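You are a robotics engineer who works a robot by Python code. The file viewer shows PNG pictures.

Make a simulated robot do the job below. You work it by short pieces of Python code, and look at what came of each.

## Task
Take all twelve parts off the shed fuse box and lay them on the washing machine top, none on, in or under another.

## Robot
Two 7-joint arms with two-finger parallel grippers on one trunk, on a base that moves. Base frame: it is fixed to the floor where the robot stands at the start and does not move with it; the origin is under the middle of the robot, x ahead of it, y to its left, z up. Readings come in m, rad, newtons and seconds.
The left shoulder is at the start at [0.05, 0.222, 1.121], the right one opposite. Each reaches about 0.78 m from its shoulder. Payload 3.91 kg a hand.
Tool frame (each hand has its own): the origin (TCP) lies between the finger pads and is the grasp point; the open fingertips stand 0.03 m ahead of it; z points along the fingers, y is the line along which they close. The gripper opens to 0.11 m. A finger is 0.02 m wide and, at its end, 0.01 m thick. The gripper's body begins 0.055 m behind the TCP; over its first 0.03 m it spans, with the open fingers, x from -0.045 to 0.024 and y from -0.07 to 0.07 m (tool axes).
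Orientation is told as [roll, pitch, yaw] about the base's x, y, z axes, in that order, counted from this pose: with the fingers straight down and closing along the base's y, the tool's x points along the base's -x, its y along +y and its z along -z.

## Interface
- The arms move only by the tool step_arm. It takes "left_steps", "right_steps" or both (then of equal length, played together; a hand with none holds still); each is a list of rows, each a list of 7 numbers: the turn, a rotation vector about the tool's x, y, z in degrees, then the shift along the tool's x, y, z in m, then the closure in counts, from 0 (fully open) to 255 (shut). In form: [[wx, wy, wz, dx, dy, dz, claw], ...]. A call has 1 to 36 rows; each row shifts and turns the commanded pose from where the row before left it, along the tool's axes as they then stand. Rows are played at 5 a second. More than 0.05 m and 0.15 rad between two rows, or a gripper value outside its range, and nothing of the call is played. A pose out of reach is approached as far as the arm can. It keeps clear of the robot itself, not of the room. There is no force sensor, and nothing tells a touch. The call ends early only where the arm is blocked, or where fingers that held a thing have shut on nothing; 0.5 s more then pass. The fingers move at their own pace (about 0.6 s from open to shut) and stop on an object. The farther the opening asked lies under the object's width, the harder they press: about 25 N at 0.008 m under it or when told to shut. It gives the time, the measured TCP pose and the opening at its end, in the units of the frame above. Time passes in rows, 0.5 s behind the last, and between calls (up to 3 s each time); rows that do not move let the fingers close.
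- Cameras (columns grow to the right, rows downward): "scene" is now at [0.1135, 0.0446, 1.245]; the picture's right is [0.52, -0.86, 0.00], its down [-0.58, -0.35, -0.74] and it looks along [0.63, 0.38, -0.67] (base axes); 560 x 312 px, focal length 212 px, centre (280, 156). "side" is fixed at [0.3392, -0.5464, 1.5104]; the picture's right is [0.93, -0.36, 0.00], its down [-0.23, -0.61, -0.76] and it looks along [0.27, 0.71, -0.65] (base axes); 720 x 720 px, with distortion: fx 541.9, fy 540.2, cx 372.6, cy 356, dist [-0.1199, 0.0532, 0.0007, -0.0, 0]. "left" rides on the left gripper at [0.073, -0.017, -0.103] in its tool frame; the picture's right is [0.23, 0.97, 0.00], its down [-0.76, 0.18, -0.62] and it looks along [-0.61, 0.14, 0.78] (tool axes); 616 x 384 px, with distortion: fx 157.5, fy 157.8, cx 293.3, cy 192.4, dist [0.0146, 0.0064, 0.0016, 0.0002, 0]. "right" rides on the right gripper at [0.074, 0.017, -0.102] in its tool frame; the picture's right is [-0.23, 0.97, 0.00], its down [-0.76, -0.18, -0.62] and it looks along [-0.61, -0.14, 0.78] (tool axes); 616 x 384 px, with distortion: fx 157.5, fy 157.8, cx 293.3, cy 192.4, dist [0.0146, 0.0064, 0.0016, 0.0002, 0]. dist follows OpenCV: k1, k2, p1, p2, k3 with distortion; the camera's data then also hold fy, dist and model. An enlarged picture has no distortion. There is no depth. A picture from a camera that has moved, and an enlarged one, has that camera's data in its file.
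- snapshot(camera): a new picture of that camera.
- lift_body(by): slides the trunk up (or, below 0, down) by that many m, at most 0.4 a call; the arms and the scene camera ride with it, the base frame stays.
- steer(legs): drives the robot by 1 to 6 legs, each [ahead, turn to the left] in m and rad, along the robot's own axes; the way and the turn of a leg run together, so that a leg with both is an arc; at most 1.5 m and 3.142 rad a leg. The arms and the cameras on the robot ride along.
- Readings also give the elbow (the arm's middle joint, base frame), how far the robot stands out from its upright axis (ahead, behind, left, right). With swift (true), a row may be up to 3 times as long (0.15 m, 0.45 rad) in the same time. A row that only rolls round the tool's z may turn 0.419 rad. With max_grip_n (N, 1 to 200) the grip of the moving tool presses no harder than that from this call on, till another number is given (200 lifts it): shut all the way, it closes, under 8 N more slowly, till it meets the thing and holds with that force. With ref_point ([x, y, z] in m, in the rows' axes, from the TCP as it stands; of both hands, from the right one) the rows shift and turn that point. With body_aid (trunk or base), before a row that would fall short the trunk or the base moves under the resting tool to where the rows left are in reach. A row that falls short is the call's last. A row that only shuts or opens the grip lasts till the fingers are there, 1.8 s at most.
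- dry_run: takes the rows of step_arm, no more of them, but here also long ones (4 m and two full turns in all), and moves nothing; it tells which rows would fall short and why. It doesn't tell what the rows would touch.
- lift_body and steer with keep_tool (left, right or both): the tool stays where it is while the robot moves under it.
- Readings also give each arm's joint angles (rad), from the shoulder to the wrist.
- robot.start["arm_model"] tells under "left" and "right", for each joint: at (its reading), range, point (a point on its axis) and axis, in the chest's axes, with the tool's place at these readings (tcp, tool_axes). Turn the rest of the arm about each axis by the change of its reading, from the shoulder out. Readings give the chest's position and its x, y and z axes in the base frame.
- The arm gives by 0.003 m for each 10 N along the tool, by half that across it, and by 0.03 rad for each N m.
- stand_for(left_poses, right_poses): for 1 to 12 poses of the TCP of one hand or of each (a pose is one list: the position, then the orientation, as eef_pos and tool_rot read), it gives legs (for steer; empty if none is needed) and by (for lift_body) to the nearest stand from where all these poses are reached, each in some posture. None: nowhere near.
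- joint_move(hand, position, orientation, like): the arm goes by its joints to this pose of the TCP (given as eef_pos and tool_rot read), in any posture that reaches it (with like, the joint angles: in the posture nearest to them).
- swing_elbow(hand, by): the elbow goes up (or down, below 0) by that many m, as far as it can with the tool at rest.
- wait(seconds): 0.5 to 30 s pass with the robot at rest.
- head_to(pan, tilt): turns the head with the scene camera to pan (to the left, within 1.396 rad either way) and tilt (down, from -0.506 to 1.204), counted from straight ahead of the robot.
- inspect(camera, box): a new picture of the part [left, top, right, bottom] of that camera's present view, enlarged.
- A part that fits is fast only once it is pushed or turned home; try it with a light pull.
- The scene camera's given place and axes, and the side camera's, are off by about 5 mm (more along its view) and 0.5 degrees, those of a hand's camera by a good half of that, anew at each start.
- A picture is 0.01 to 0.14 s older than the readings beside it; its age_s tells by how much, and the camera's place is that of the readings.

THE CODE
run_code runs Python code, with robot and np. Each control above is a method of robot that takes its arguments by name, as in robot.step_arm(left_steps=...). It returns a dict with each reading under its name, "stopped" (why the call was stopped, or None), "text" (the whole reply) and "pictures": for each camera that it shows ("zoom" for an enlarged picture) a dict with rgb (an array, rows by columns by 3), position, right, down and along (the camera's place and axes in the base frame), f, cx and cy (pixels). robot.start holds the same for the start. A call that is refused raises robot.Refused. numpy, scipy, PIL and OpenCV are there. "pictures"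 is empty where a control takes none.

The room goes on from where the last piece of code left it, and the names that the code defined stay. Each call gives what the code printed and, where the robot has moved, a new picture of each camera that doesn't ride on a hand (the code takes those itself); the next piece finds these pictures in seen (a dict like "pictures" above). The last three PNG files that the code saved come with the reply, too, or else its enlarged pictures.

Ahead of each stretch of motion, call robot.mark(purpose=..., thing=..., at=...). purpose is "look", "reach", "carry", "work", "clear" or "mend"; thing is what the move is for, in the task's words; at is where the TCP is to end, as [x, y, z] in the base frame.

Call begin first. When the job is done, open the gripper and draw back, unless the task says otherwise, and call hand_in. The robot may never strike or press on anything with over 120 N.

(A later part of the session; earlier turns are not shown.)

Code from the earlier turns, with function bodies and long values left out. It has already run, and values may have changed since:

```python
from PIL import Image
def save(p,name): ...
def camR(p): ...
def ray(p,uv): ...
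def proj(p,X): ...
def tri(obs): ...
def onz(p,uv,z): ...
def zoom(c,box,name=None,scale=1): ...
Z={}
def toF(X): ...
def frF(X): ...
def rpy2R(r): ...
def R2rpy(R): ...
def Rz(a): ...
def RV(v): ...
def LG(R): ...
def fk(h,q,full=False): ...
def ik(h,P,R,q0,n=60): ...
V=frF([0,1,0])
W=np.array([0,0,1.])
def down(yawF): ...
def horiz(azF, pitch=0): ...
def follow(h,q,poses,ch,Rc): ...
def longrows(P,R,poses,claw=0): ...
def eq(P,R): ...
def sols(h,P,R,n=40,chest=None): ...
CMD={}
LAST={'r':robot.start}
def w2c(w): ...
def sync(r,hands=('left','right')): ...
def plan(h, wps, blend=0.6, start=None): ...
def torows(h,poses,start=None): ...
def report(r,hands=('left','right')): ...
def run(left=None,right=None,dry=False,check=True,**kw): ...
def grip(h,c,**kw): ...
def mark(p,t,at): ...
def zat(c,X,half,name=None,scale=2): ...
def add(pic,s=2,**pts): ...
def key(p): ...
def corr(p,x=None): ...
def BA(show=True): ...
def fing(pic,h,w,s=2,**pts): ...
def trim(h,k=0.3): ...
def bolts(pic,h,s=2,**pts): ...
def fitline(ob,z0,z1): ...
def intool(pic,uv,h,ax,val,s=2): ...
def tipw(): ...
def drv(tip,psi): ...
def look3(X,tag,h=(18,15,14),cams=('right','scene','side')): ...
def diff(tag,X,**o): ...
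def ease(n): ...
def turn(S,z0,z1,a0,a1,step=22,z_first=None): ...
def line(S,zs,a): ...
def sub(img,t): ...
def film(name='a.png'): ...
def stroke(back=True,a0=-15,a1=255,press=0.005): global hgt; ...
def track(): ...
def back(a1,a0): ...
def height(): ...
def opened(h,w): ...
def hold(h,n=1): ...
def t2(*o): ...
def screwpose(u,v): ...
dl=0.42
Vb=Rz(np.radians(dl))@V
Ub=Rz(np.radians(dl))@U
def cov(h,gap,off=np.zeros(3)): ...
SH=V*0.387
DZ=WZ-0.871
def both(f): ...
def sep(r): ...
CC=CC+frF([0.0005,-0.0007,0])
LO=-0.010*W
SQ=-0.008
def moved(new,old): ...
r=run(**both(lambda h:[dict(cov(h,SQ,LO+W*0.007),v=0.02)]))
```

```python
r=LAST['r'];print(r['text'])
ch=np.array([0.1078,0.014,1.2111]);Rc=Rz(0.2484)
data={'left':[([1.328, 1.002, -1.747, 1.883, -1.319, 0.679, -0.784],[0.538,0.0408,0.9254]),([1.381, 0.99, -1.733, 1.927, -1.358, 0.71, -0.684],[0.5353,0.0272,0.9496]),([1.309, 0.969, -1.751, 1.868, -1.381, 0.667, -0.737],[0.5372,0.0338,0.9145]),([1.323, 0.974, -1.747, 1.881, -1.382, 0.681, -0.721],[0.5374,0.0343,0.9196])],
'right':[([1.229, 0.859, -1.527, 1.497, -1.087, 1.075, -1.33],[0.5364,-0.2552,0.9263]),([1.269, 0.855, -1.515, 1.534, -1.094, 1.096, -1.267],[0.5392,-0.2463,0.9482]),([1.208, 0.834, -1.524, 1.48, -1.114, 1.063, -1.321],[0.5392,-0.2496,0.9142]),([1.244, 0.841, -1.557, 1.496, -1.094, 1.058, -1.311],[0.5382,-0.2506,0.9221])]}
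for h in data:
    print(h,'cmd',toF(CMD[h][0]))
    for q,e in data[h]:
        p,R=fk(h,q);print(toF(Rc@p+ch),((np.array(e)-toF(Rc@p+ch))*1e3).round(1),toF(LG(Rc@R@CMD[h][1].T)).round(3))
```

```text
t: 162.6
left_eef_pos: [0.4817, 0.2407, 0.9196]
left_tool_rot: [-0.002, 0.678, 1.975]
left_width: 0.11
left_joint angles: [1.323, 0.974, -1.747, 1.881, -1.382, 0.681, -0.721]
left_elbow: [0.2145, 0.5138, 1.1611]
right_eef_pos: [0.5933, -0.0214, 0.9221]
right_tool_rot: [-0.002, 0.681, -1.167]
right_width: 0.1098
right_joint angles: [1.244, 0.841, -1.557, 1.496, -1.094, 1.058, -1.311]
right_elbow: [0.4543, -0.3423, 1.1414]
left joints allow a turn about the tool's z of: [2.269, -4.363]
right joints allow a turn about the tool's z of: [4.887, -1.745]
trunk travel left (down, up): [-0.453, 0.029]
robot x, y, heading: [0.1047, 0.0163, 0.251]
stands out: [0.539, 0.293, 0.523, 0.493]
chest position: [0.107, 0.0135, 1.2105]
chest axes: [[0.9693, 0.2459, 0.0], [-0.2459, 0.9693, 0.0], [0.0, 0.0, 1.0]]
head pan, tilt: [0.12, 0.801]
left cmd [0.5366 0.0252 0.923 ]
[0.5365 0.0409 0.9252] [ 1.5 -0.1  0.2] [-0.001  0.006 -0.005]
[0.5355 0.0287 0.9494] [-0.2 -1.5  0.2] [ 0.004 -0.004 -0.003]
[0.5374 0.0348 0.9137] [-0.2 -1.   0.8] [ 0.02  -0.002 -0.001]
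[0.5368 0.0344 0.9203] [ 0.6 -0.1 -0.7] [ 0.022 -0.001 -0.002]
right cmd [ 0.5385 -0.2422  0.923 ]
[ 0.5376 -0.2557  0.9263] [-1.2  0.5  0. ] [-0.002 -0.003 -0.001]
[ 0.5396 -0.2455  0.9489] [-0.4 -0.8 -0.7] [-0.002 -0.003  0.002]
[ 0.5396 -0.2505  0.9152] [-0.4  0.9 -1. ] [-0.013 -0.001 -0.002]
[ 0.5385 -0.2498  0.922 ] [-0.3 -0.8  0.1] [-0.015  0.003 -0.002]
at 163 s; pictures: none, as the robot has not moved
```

```python
TI=np.radians(18);OW=0.094
def cov2(h,gap,off=np.zeros(3)):
    s=1 if h=='left' else -1
    R=RV(Ub*(-s*TI))@down((180 if h=='left' else 0)+dl)
    pt=np.array([CC[0],CC[1],0.9257-0.014])+s*Vb*(0.1155+gap)+off
    ys=np.sign(R[:,1]@Vb)*s
    return dict(P=pt-R@np.array([0,ys*OW/2,0.03]),R=R)
def fpts(P,R,c):
    w=0.11*(1-c/255)/2
    return np.array([P+R@[x,s*(w+y),z] for x in(-.01,.01) for s in(-1,1) for y in(0,.011) for z in np.linspace(-.055,.03,12)]+[P+R@[x,y,z] for x in(-.045,0,.024) for y in np.linspace(-.07,.07,8) for z in (-.055,-.1)])
def boxd(Q,lo,hi):
    Q=np.array([toF(q) for q in Q]);return np.linalg.norm(np.maximum(0,np.maximum(np.array(lo)-Q,Q-np.array(hi))),axis=1).min()
def mid(Ra,Rb,s): return RV(LG(Rb@Ra.T)*s)@Ra
def way(h):
    a=cov(h,0.004,LO+W*0.008);b=cov2(h,0.008,W*0.025);s=1 if h=='left' else -1
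    return [dict(a,v=0.04),dict(P=a['P']+W*0.05+s*Vb*0.006,R=mid(a['R'],b['R'],0.12),v=0.12),dict(b,c=w2c(OW)),dict(cov2(h,0.005),v=0.06)]
pp=both(way)
for i in range(min(map(len,pp.values()))):
    Q={h:fpts(*pp[h][i]) for h in pp}
    print(i,[(round(boxd(Q[h],[.457,-.2238,.86],[.618,.0072,.9257]),4),round(boxd(Q[h],[.5,-.19,.86],[.546,-.026,.936]),4),round(boxd(Q[h],[.503,-.17,.86],[.519,-.026,.944]),4)) for h in pp],round(np.linalg.norm(Q['left'][:,None]-Q['right'][None],axis=2).min(),3))
rest=lambda h:[(w['P'],w['R'],w2c(OW)) for w in (cov2(h,-.005),cov2(h,-.005,W*.1),cov2(h,-.005,W*.1+SH),cov2(h,-.005,W*DZ+SH))]
n=max(map(len,pp.values()))
run(**{h:pp[h]+[pp[h][-1]]*(n-len(pp[h]))+rest(h) for h in pp},dry=True)
t2(('sd35',1019,802,2),('sc35',775,275,2));t2(('sd35',433,497,2),('sc35',364,333,2))
```

```text
0 [(np.float64(0.0), np.float64(0.0311), np.float64(0.033)), (np.float64(0.0), np.float64(0.0318), np.float64(0.051))] 0.216
1 [(np.float64(0.0), np.float64(0.034), np.float64(0.0357)), (np.float64(0.0), np.float64(0.0352), np.float64(0.0546))] 0.224
2 [(np.float64(0.0), np.float64(0.0367), np.float64(0.0383)), (np.float64(0.0), np.float64(0.0409), np.float64(0.0606))] 0.233
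3 [(np.float64(0.0071), np.float64(0.0377), np.float64(0.0391)), (np.float64(0.0072), np.float64(0.0479), np.float64(0.0678))] 0.242
4 [(np.float64(0.0171), np.float64(0.0361), np.float64(0.0351)), (np.float64(0.0174), np.float64(0.0533), np.float64(0.0731))] 0.243
5 [(np.float64(0.0249), np.float64(0.0357), np.float64(0.0316)), (np.float64(0.025), np.float64(0.0522), np.float64(0.0762))] 0.231
6 [(np.float64(0.0287), np.float64(0.0327), np.float64(0.0264)), (np.float64(0.029), np.float64(0.0469), np.float64(0.0728))] 0.209
7 [(np.float64(0.0272), np.float64(0.029), np.float64(0.0236)), (np.float64(0.0275), np.float64(0.0421), np.float64(0.0643))] 0.184
8 [(np.float64(0.0258), np.float64(0.0254), np.float64(0.0192)), (np.float64(0.0262), np.float64(0.0392), np.float64(0.0565))] 0.159
9 [(np.float64(0.0244), np.float64(0.026), np.float64(0.0185)), (np.float64(0.0248), np.float64(0.0366), np.float64(0.0497))] 0.135
10 [(np.float64(0.0228), np.float64(0.0275), np.float64(0.0195)), (np.float64(0.0232), np.float64(0.0346), np.float64(0.0439))] 0.112
11 [(np.float64(0.0209), np.float64(0.0286), np.float64(0.0206)), (np.float64(0.0213), np.float64(0.0333), np.float64(0.0386))] 0.092
12 [(np.float64(0.0187), np.float64(0.0293), np.float64(0.0213)), (np.float64(0.019), np.float64(0.0325), np.float64(0.0335))] 0.075
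13 [(np.float64(0.0162), np.float64(0.0295), np.float64(0.0216)), (np.float64(0.0165), np.float64(0.031), np.float64(0.0287))] 0.062
14 [(np.float64(0.0125), np.float64(0.0271), np.float64(0.0197)), (np.float64(0.0129), np.float64(0.0275), np.float64(0.0233))] 0.054
15 [(np.float64(0.0075), np.float64(0.0207), np.float64(0.0147)), (np.float64(0.0079), np.float64(0.0208), np.float64(0.016))] 0.047
16 [(np.float64(0.0057), np.float64(0.0127), np.float64(0.0095)), (np.float64(0.0061), np.float64(0.0127), np.float64(0.01))] 0.043
17 [(np.float64(0.005), np.float64(0.0068), np.float64(0.0083)), (np.float64(0.0054), np.float64(0.0068), np.float64(0.0088))] 0.042
18 [(np.float64(0.0047), np.float64(0.0047), np.float64(0.0083)), (np.float64(0.0051), np.float64(0.0047), np.float64(0.0087))] 0.041
23 rows: right hand would fall short: row 22, 23 (row 22: joint 2 at its end (1 is at the shoulder); short by 0.053 m and 0.0 rad; no clear posture reaches the last pose from here; with body_aid the robot looks for a place from which the rows are in reach)
[ 0.5449 -0.1893  0.9343] [0.4 0.4]
[ 0.5154 -0.0303  0.9432] [0.3 0.3]
at 163 s; pictures: scene, side
```

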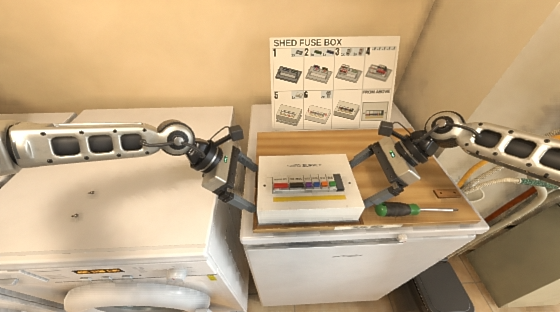

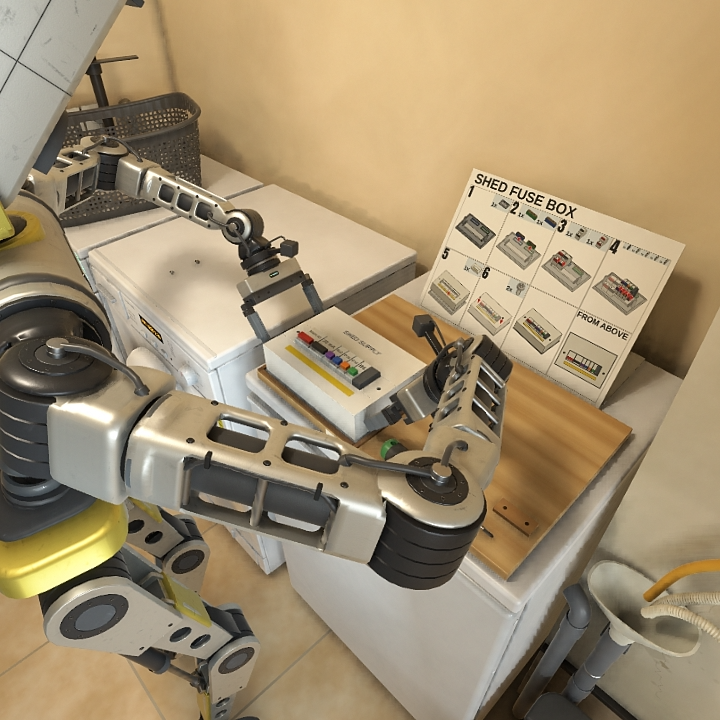

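```python
TI=np.radians(32);OW=0.060
pp=both(way)
for i in range(min(map(len,pp.values()))):
    Q={h:fpts(*pp[h][i]) for h in pp}
    print(i,np.array([(boxd(Q[h],[.457,-.2238,.86],[.618,.0072,.9257]),boxd(Q[h],[.5,-.19,.86],[.546,-.026,.936]),boxd(Q[h],[.503,-.17,.86],[.519,-.026,.944])) for h in pp]).ravel())
n=max(map(len,pp.values()))
for sh in (0.372,0.38,0.39):
    SH=V*sh;print(sh);run(**{h:pp[h]+[pp[h][-1]]*(n-len(pp[h]))+rest(h) for h in pp},dry=True)
```

```text
0 [0.     0.0311 0.0329 0.     0.0317 0.051 ]
1 [0.     0.0339 0.0356 0.     0.035  0.0545]
2 [0.     0.0368 0.0383 0.     0.0405 0.0602]
3 [0.0072 0.0379 0.0393 0.0073 0.0469 0.0668]
4 [0.0185 0.0372 0.036  0.0188 0.0515 0.0714]
5 [0.0268 0.039  0.0346 0.027  0.0531 0.0743]
6 [0.0282 0.0381 0.0319 0.0285 0.0489 0.0745]
7 [0.0269 0.0365 0.0297 0.0272 0.0441 0.0668]
8 [0.0255 0.0333 0.0277 0.0259 0.0404 0.0595]
9 [0.024  0.0316 0.0248 0.0244 0.0379 0.0529]
10 [0.0222 0.0308 0.0233 0.0225 0.0364 0.0468]
11 [0.0201 0.0307 0.0228 0.0204 0.0346 0.0414]
12 [0.0178 0.0308 0.0228 0.0181 0.0328 0.0367]
13 [0.0156 0.031  0.0232 0.0159 0.0318 0.0326]
14 [0.0121 0.0291 0.0219 0.0124 0.0294 0.0277]
15 [0.0072 0.023  0.0168 0.0076 0.0232 0.0208]
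16 [0.0056 0.0152 0.0108 0.0061 0.0152 0.0148]
17 [0.0049 0.0095 0.0082 0.0054 0.0095 0.0116]
18 [0.0047 0.0075 0.008  0.0051 0.0075 0.0105]
0.372
23 rows: every row is in reach
0.38
23 rows: every row is in reach
0.39
23 rows: every row is in reach
at 163 s; pictures: scene, side
```

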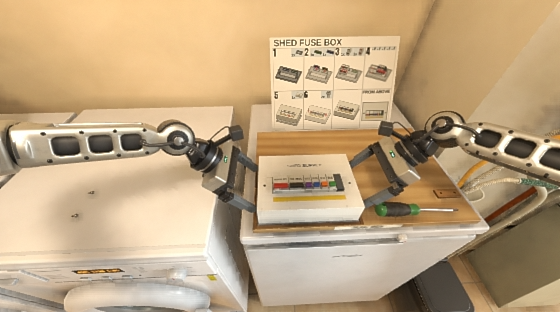

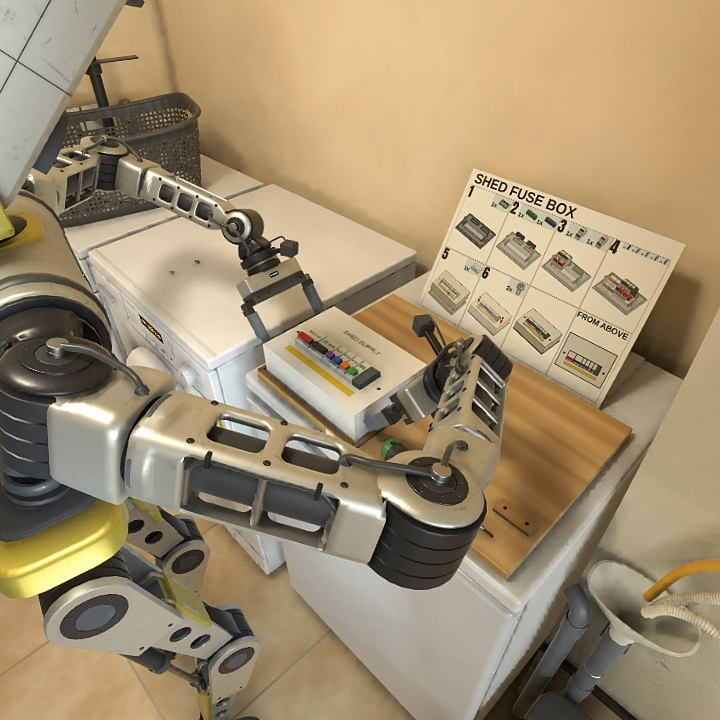

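```python
TI=np.radians(30);OW=0.064;SH=V*0.378
pp=both(way);n=max(map(len,pp.values()))
run(**{h:pp[h]+[pp[h][-1]]*(n-len(pp[h]))+rest(h) for h in pp},dry=True)
mark('mend','cover',cov2('left',0)['P'])
run(**pp)
Z['l36']=zat('left',frF([.537,.008,.915]),90,'a.png');Z['r36']=zat('right',frF([.537,-.223,.915]),90,'b.png');Z['sc36']=zat('scene',CC,100,'c.png');Z['sd36']=zat('side',frF([.53,-.11,.92]),95)
```

```text
23 rows: every row is in reach
t 166.7 stopped None chest [0.1077, 0.0133, 1.2117]
left F [0.5372 0.001  0.9521] err mm [ 0.5  1.8 -1.6] rot err [-0.    -0.001  0.004] w 0.0641 q [1.541, 0.824, -1.852, 1.915, -1.492, 0.796, 1.168] elb [0.43 0.35 1.2 ]
right F [ 0.539  -0.2159  0.953 ] err mm [ 0.6  0.4 -0.7] rot err [ 0.001  0.005 -0.003] w 0.0641 q [1.271, 0.768, -1.456, 1.62, -1.354, 1.171, -2.555] elb [ 0.31 -0.48  1.14]
at 167 s; pictures: scene, side, a.png, b.png, c.png
```

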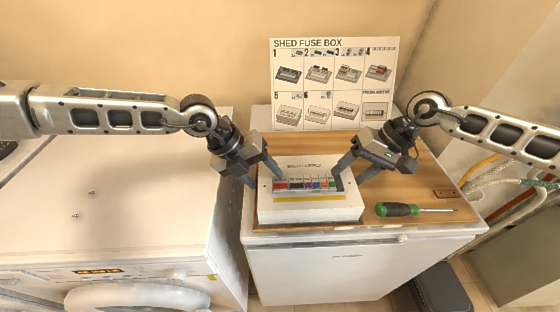

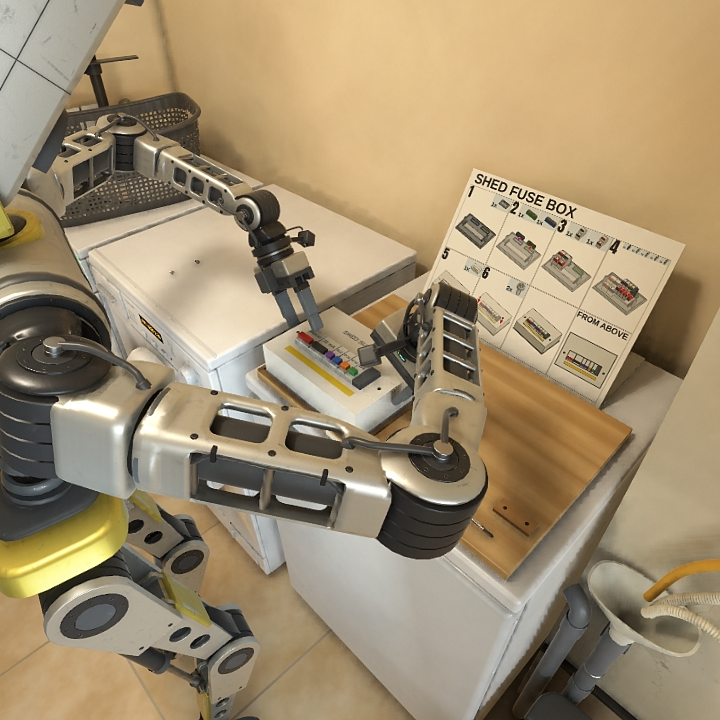

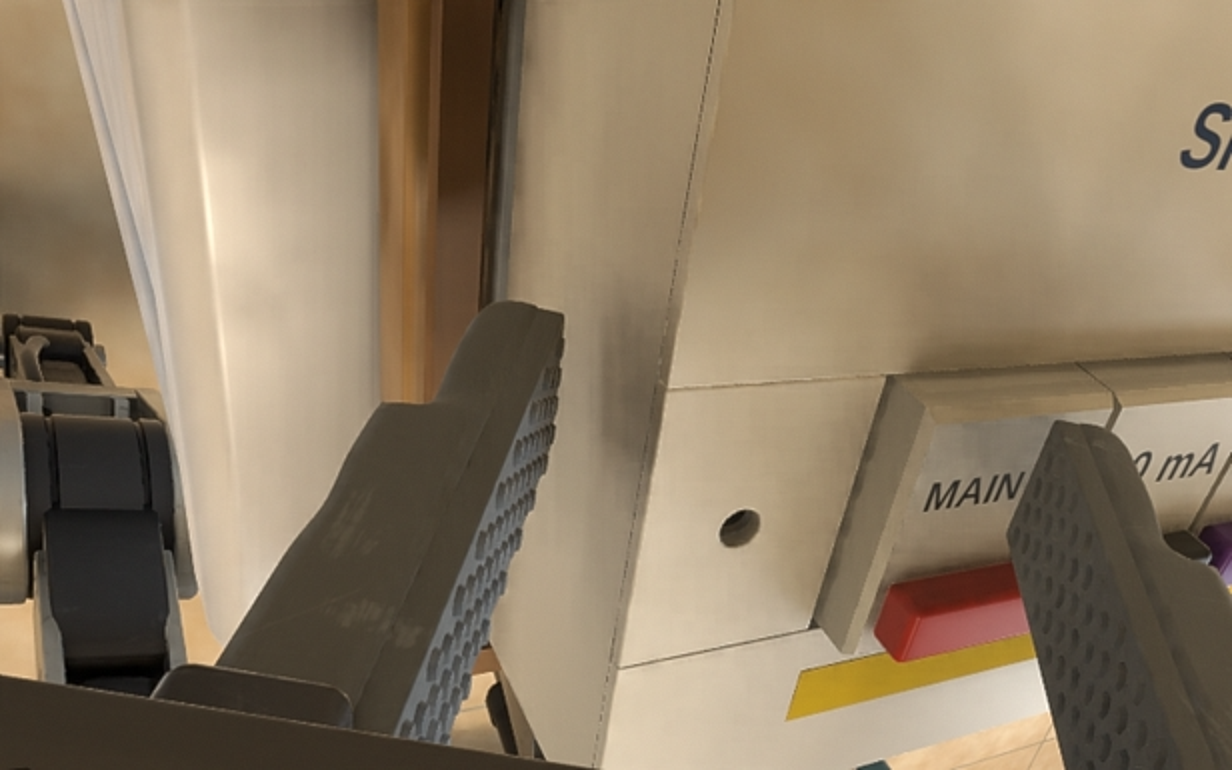

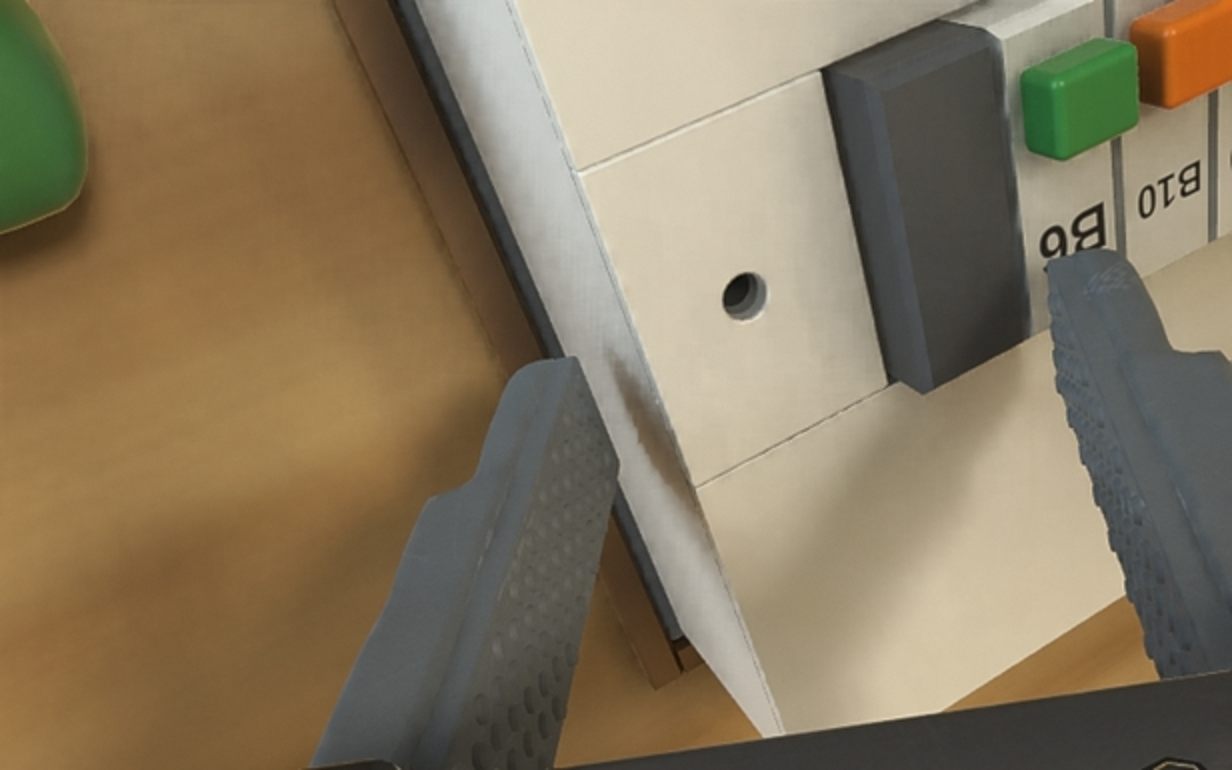

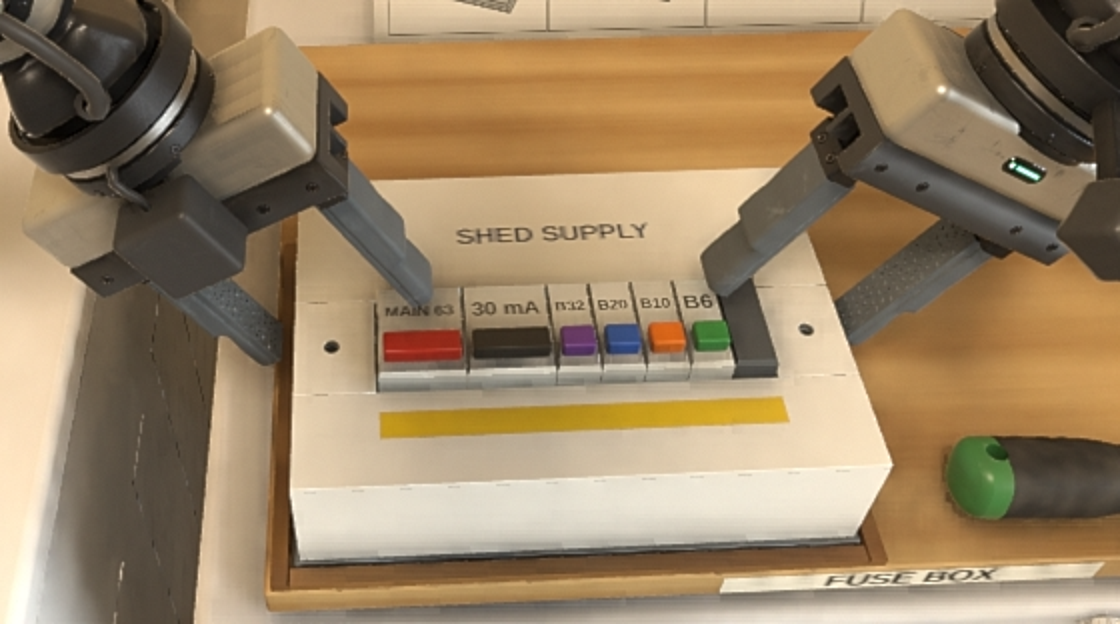

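```python
for h in ('left','right'): trim(h,0.7)
SQ=-0.007;CC=CC+frF([0,0.0003,0])
r=run(**both(lambda h:[dict(cov2(h,SQ,-W*0.002),v=0.025),dict(T=0.5),dict(cov2(h,SQ,W*0.006),v=0.02)]))
Z['sd37']=zat('side',frF([.53,-.11,.92]),95,'a.png');moved('sd37','sd36')
Z['sc37']=zat('scene',CC,100,'c.png')
```

```text
t 169.1 stopped None chest [0.1078, 0.0134, 1.2116]
left F [ 0.5366 -0.0071  0.9588] err mm [-0.2  5.4 -0.9] rot err [ 0.021 -0.001  0.008] w 0.0663 q [1.557, 0.789, -1.847, 1.909, -1.503, 0.824, 1.213] elb [0.44 0.34 1.2 ]
right F [ 0.5382 -0.2092  0.9588] err mm [-0.  -5.2 -0.9] rot err [-0.02   0.004 -0.006] w 0.0663 q [1.29, 0.752, -1.459, 1.632, -1.375, 1.185, -2.51] elb [ 0.31 -0.48  1.15]
yFL [-0.2 -9.4] 0.99; yFR [  0.2 -10.6] 0.98; red [ 0. -0.] 0.99; green [-0. -0.] 0.99; txt [-56.9 -46.6] 0.68; BL [ 0.8 -8.1] 0.86;
at 169 s; pictures: scene, side, a.png, c.png
```

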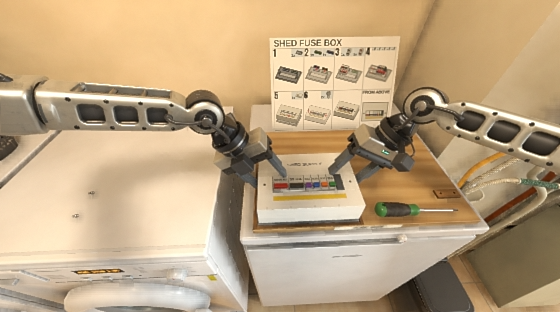

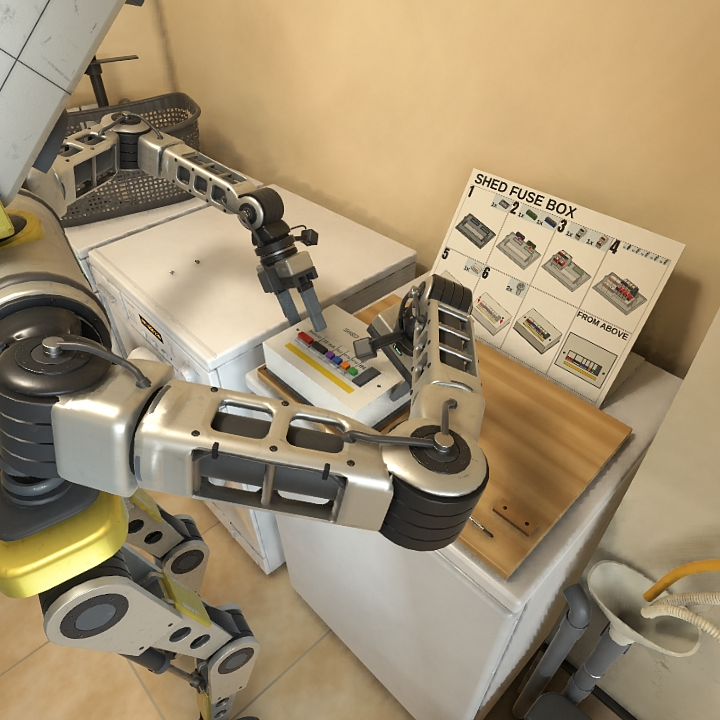

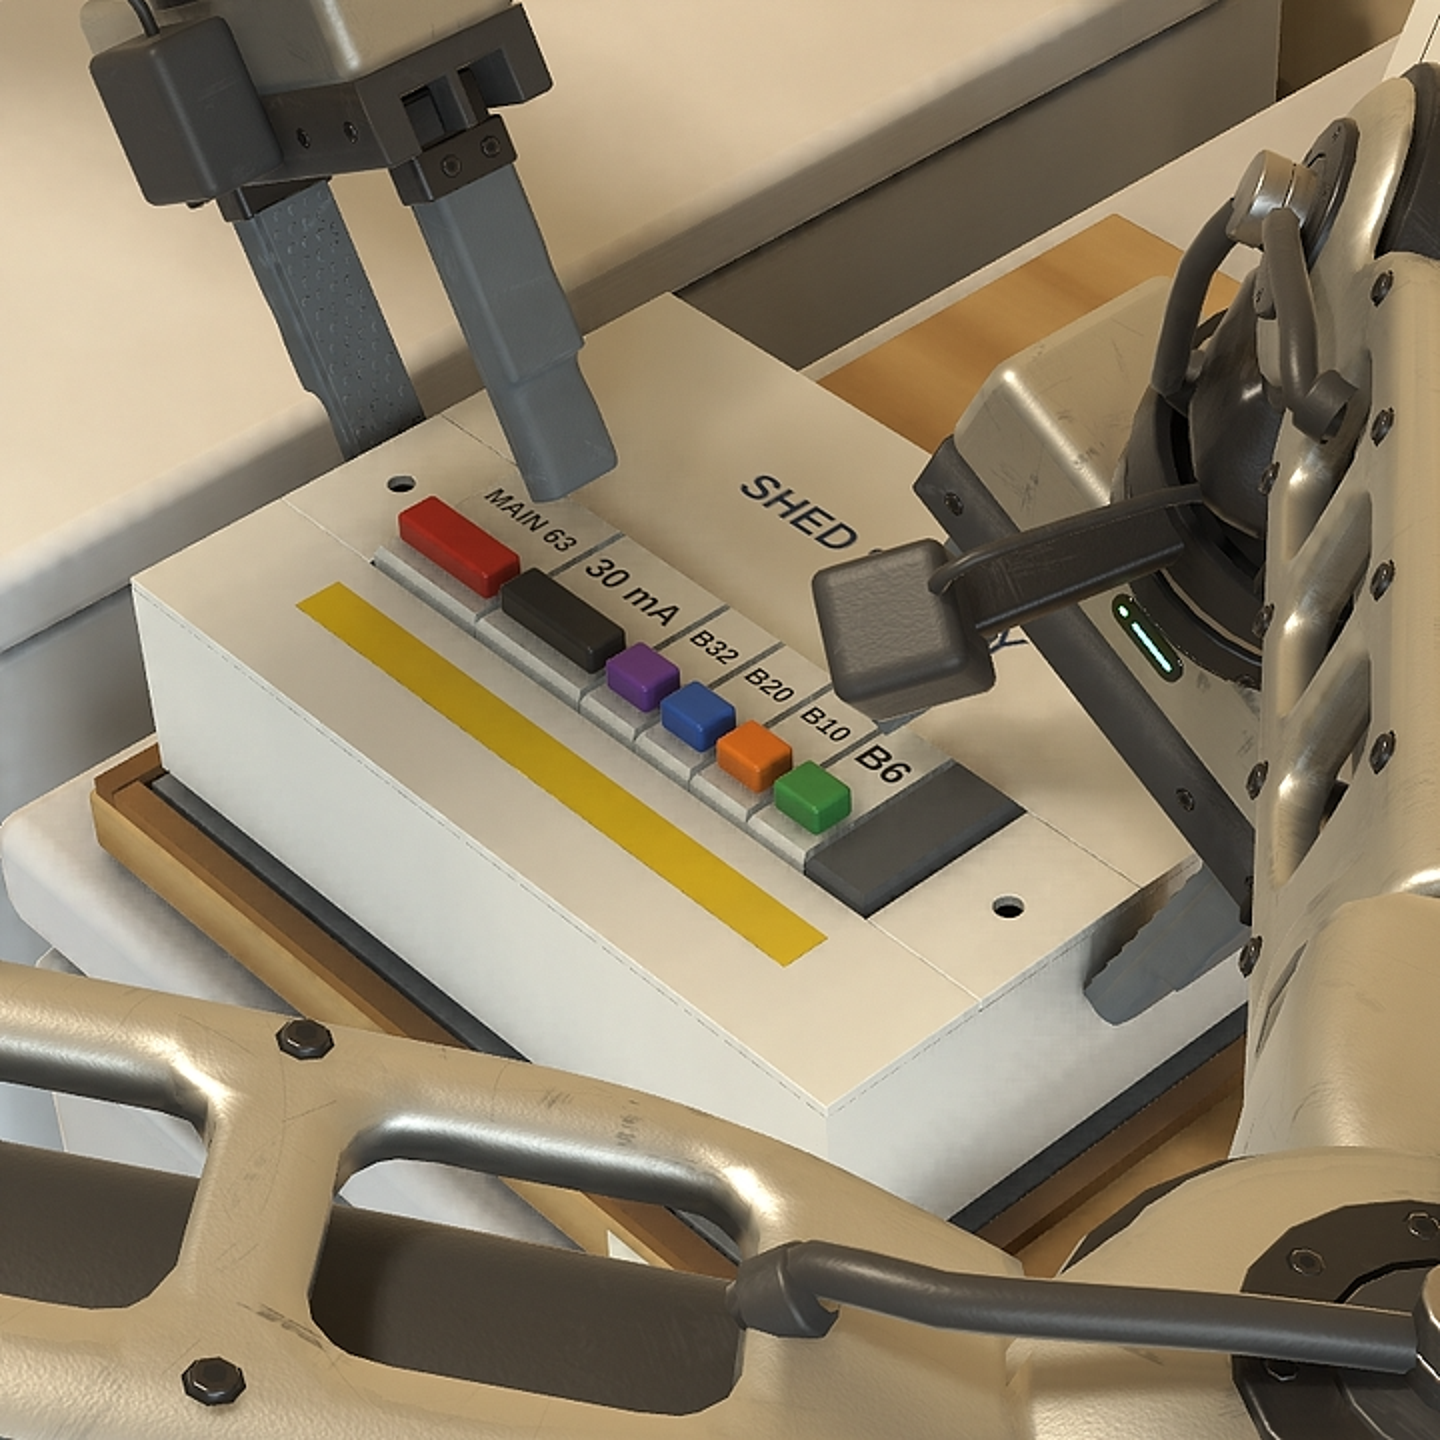

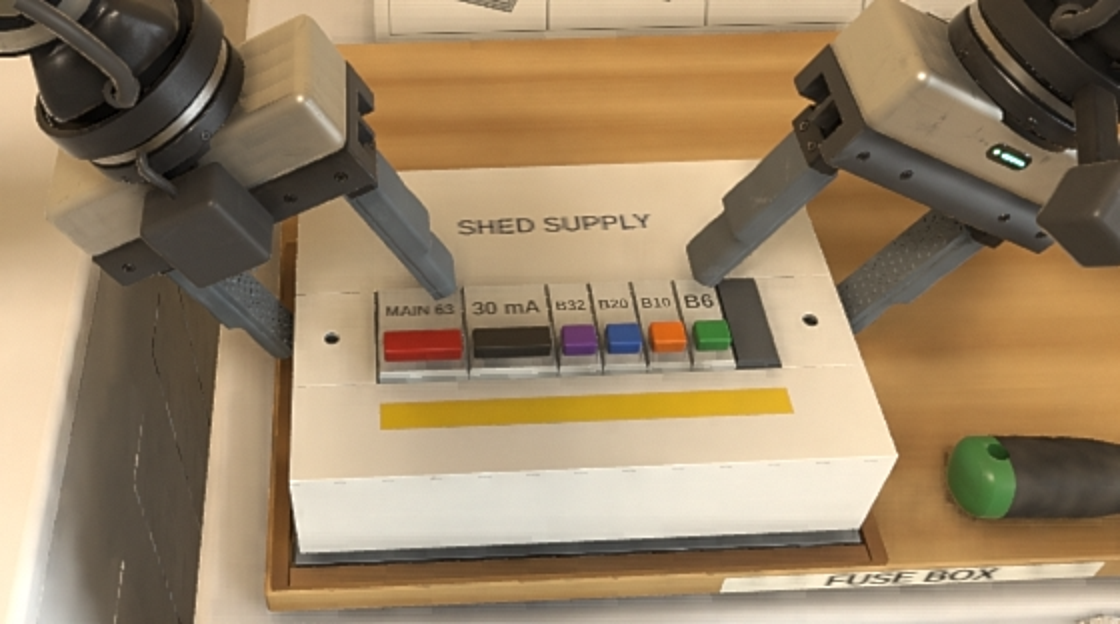

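```python
H0={h:robot.snapshot(camera=h)['pictures'][h]['rgb'] for h in ('left','right')}
DZ=0.848-0.8695
mark('carry','cover',cov2('left',0,W*DZ+SH)['P'])
r=run(**both(lambda h:[dict(cov2(h,SQ,W*0.022),v=0.03),dict(cov2(h,SQ,W*0.092),v=0.08)]))
H1={h:robot.snapshot(camera=h)['pictures'][h]['rgb'] for h in ('left','right')}
Image.fromarray(np.vstack([np.hstack(list(H0.values())),np.hstack(list(H1.values()))])).save('a.png')
Z['sd38']=zat('side',frF([.53,-.11,.95]),110,'b.png',1);Z['sc38']=zat('scene',CC+W*.03,120,'c.png')
```

```text
t 171.8 stopped None chest [0.1072, 0.0143, 1.2118]
left F [ 0.5358 -0.0072  1.0457] err mm [-1.1  5.2  0. ] rot err [ 0.021 -0.001  0.008] w 0.0663 q [1.71, 0.819, -1.747, 1.953, -1.347, 0.988, 1.232] elb [0.43 0.35 1.24]
right F [ 0.5381 -0.2087  1.0454] err mm [-0.2 -4.7 -0.3] rot err [-0.02   0.004 -0.006] w 0.0665 q [1.426, 0.766, -1.377, 1.677, -1.288, 1.337, -2.421] elb [ 0.32 -0.48  1.19]
at 172 s; pictures: scene, side, a.png, b.png, c.png
```

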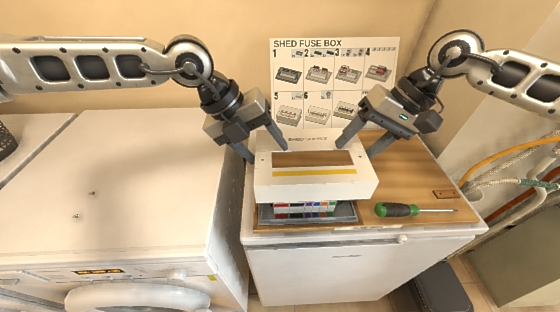

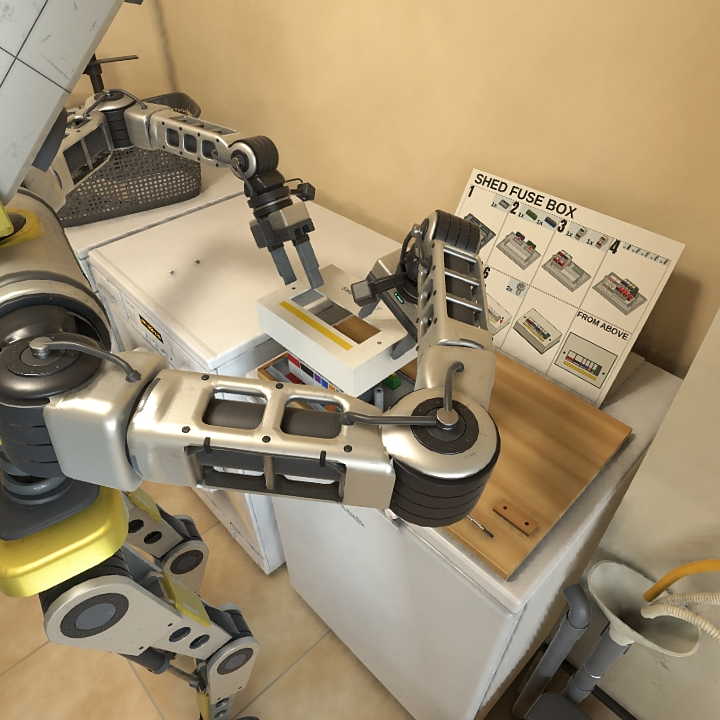

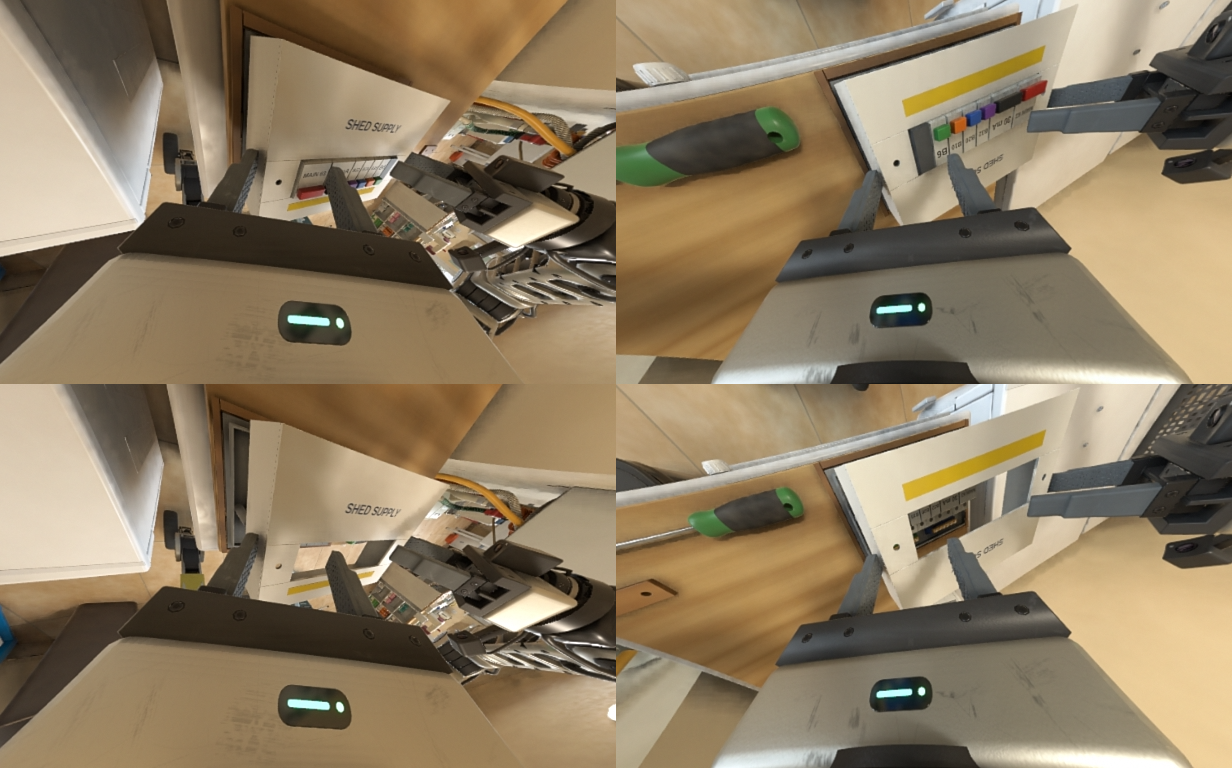

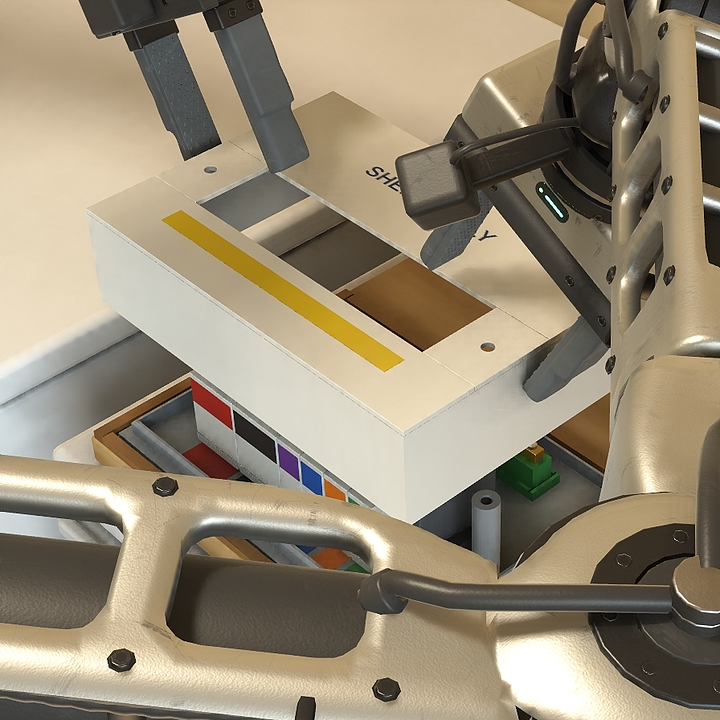

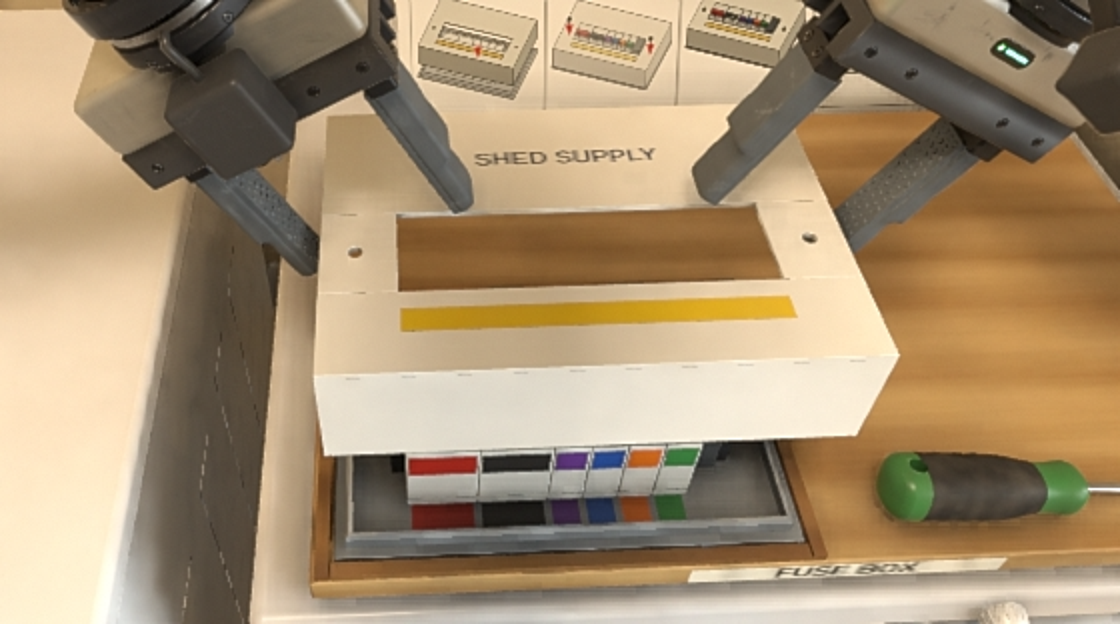

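```python
a=t2(('sd38',87,209,1),('sc38',314,375,2));b=t2(('sd38',404,434,1),('sc38',899,354,2));c_=t2(('sd38',334,91,1),('sc38',327,116,2));d=t2(('sd38',410,525,1),('sc38',857,435,2));e=t2(('sd38',104,303,1),('sc38',325,455,2))
rim=min(d[2],e[2]);assert rim>0.955
DZ=0.092-(rim-0.848)-0.0007;print(DZ)
pp=both(lambda h:[dict(cov2(h,SQ,W*0.096+V*0.22),v=0.13),dict(cov2(h,SQ,W*0.06+V*0.34),v=0.13),dict(cov2(h,SQ,W*0.02+SH),v=0.1),dict(cov2(h,SQ,W*(DZ+0.008)+SH),v=0.07),dict(cov2(h,SQ,W*DZ+SH),v=0.02)])
r=run(**pp)
Z['sd39']=zat('side',frF([.53,.27,.88]),90,'b.png',1);Z['sc39']=zat('scene',frF([.53,.27,.88]),120,'c.png')
```

```text
[0.4569 0.006  1.0172] [0.2 0.2]
[ 0.4582 -0.2251  1.0172] [0.6 0.6]
[0.6178 0.0076 1.0164] [0.1 0.1]
[ 0.4583 -0.2253  0.9617] [1. 1.]
[0.4576 0.0066 0.9581] [0.2 0.2]
-0.018787750882523095
t 176.9 stopped None chest [0.1078, 0.015, 1.2112]
left F [0.5357 0.3714 0.9328] err mm [-1.1  5.9 -2.1] rot err [ 0.02  -0.003  0.008] w 0.066 q [1.436, 1.524, -1.803, 1.482, -1.002, 1.196, -0.082] elb [0.27 0.47 1.2 ]
right F [0.5407 0.1695 0.9335] err mm [ 2.5 -4.5 -1.4] rot err [-0.019 -0.004 -0.004] w 0.0662 q [1.304, -0.375, -1.618, 0.869, -1.538, 1.005, -2.122] elb [ 0.4  -0.17  1.14]
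at 177 s; pictures: scene, side, b.png, c.png
```

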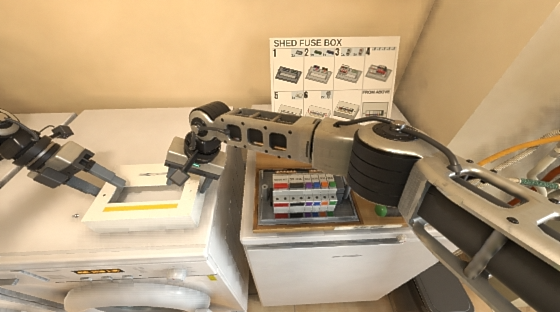

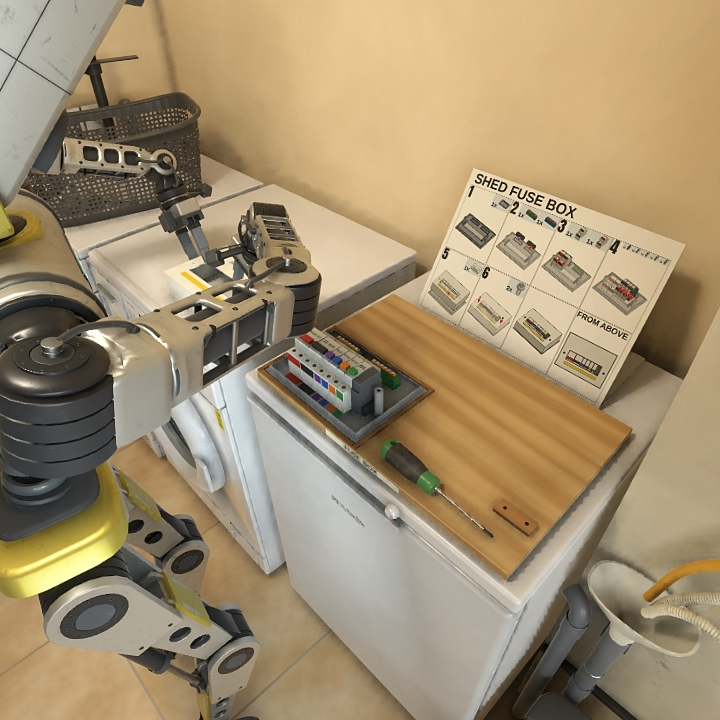

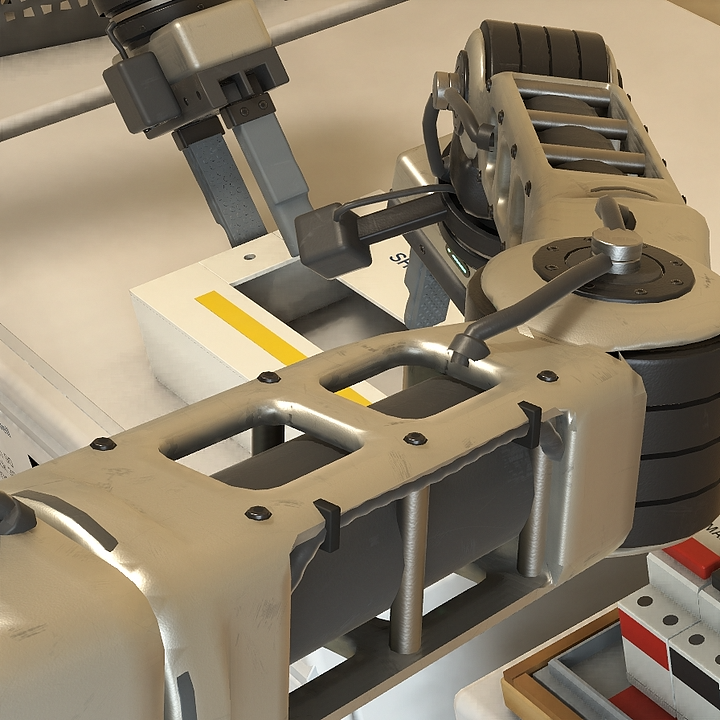

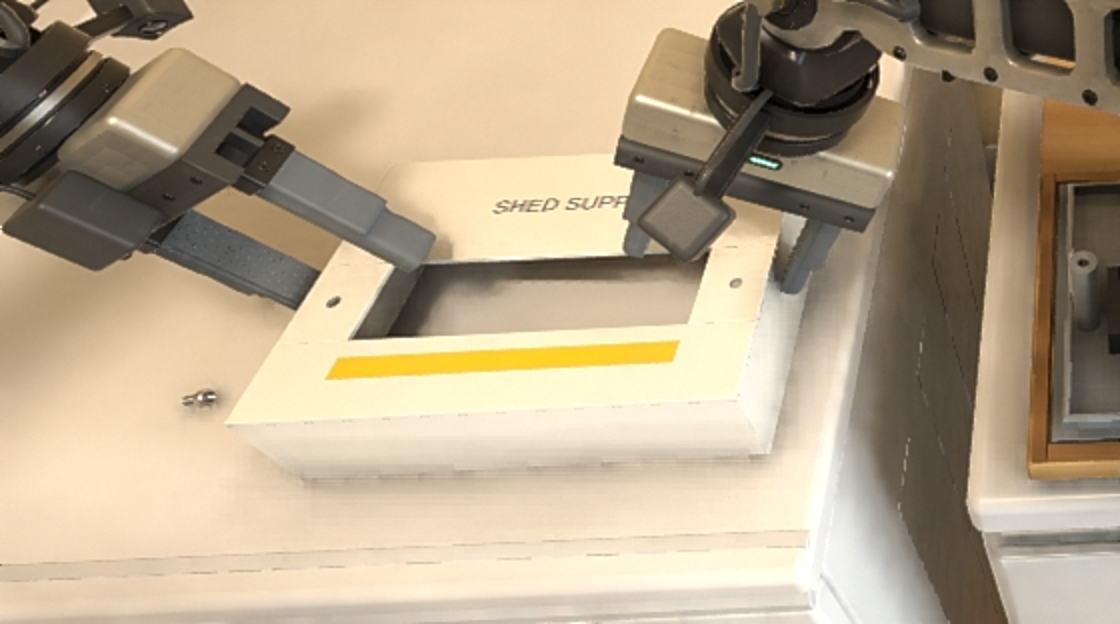

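```python
a=t2(('sd39',130,290,1),('sc39',227,425,2));b=t2(('sd39',194,298,1),('sc39',325,380,2));c_=t2(('sd39',249,257,1),('sc39',333,302,2))
Z['sd40']=zat('side',frF([.535,-.11,.9]),92,'a.png',2);Z['sc40']=zat('scene',frF([.535,-.11,.9]),70,'c.png')
```

```text
[0.4569 0.3836 0.9072] [0.4 0.4]
[0.4778 0.3504 0.908 ] [0.2 0.2]
[0.5231 0.3718 0.9062] [0.1 0.1]
at 177 s; pictures: a.png, c.png
```

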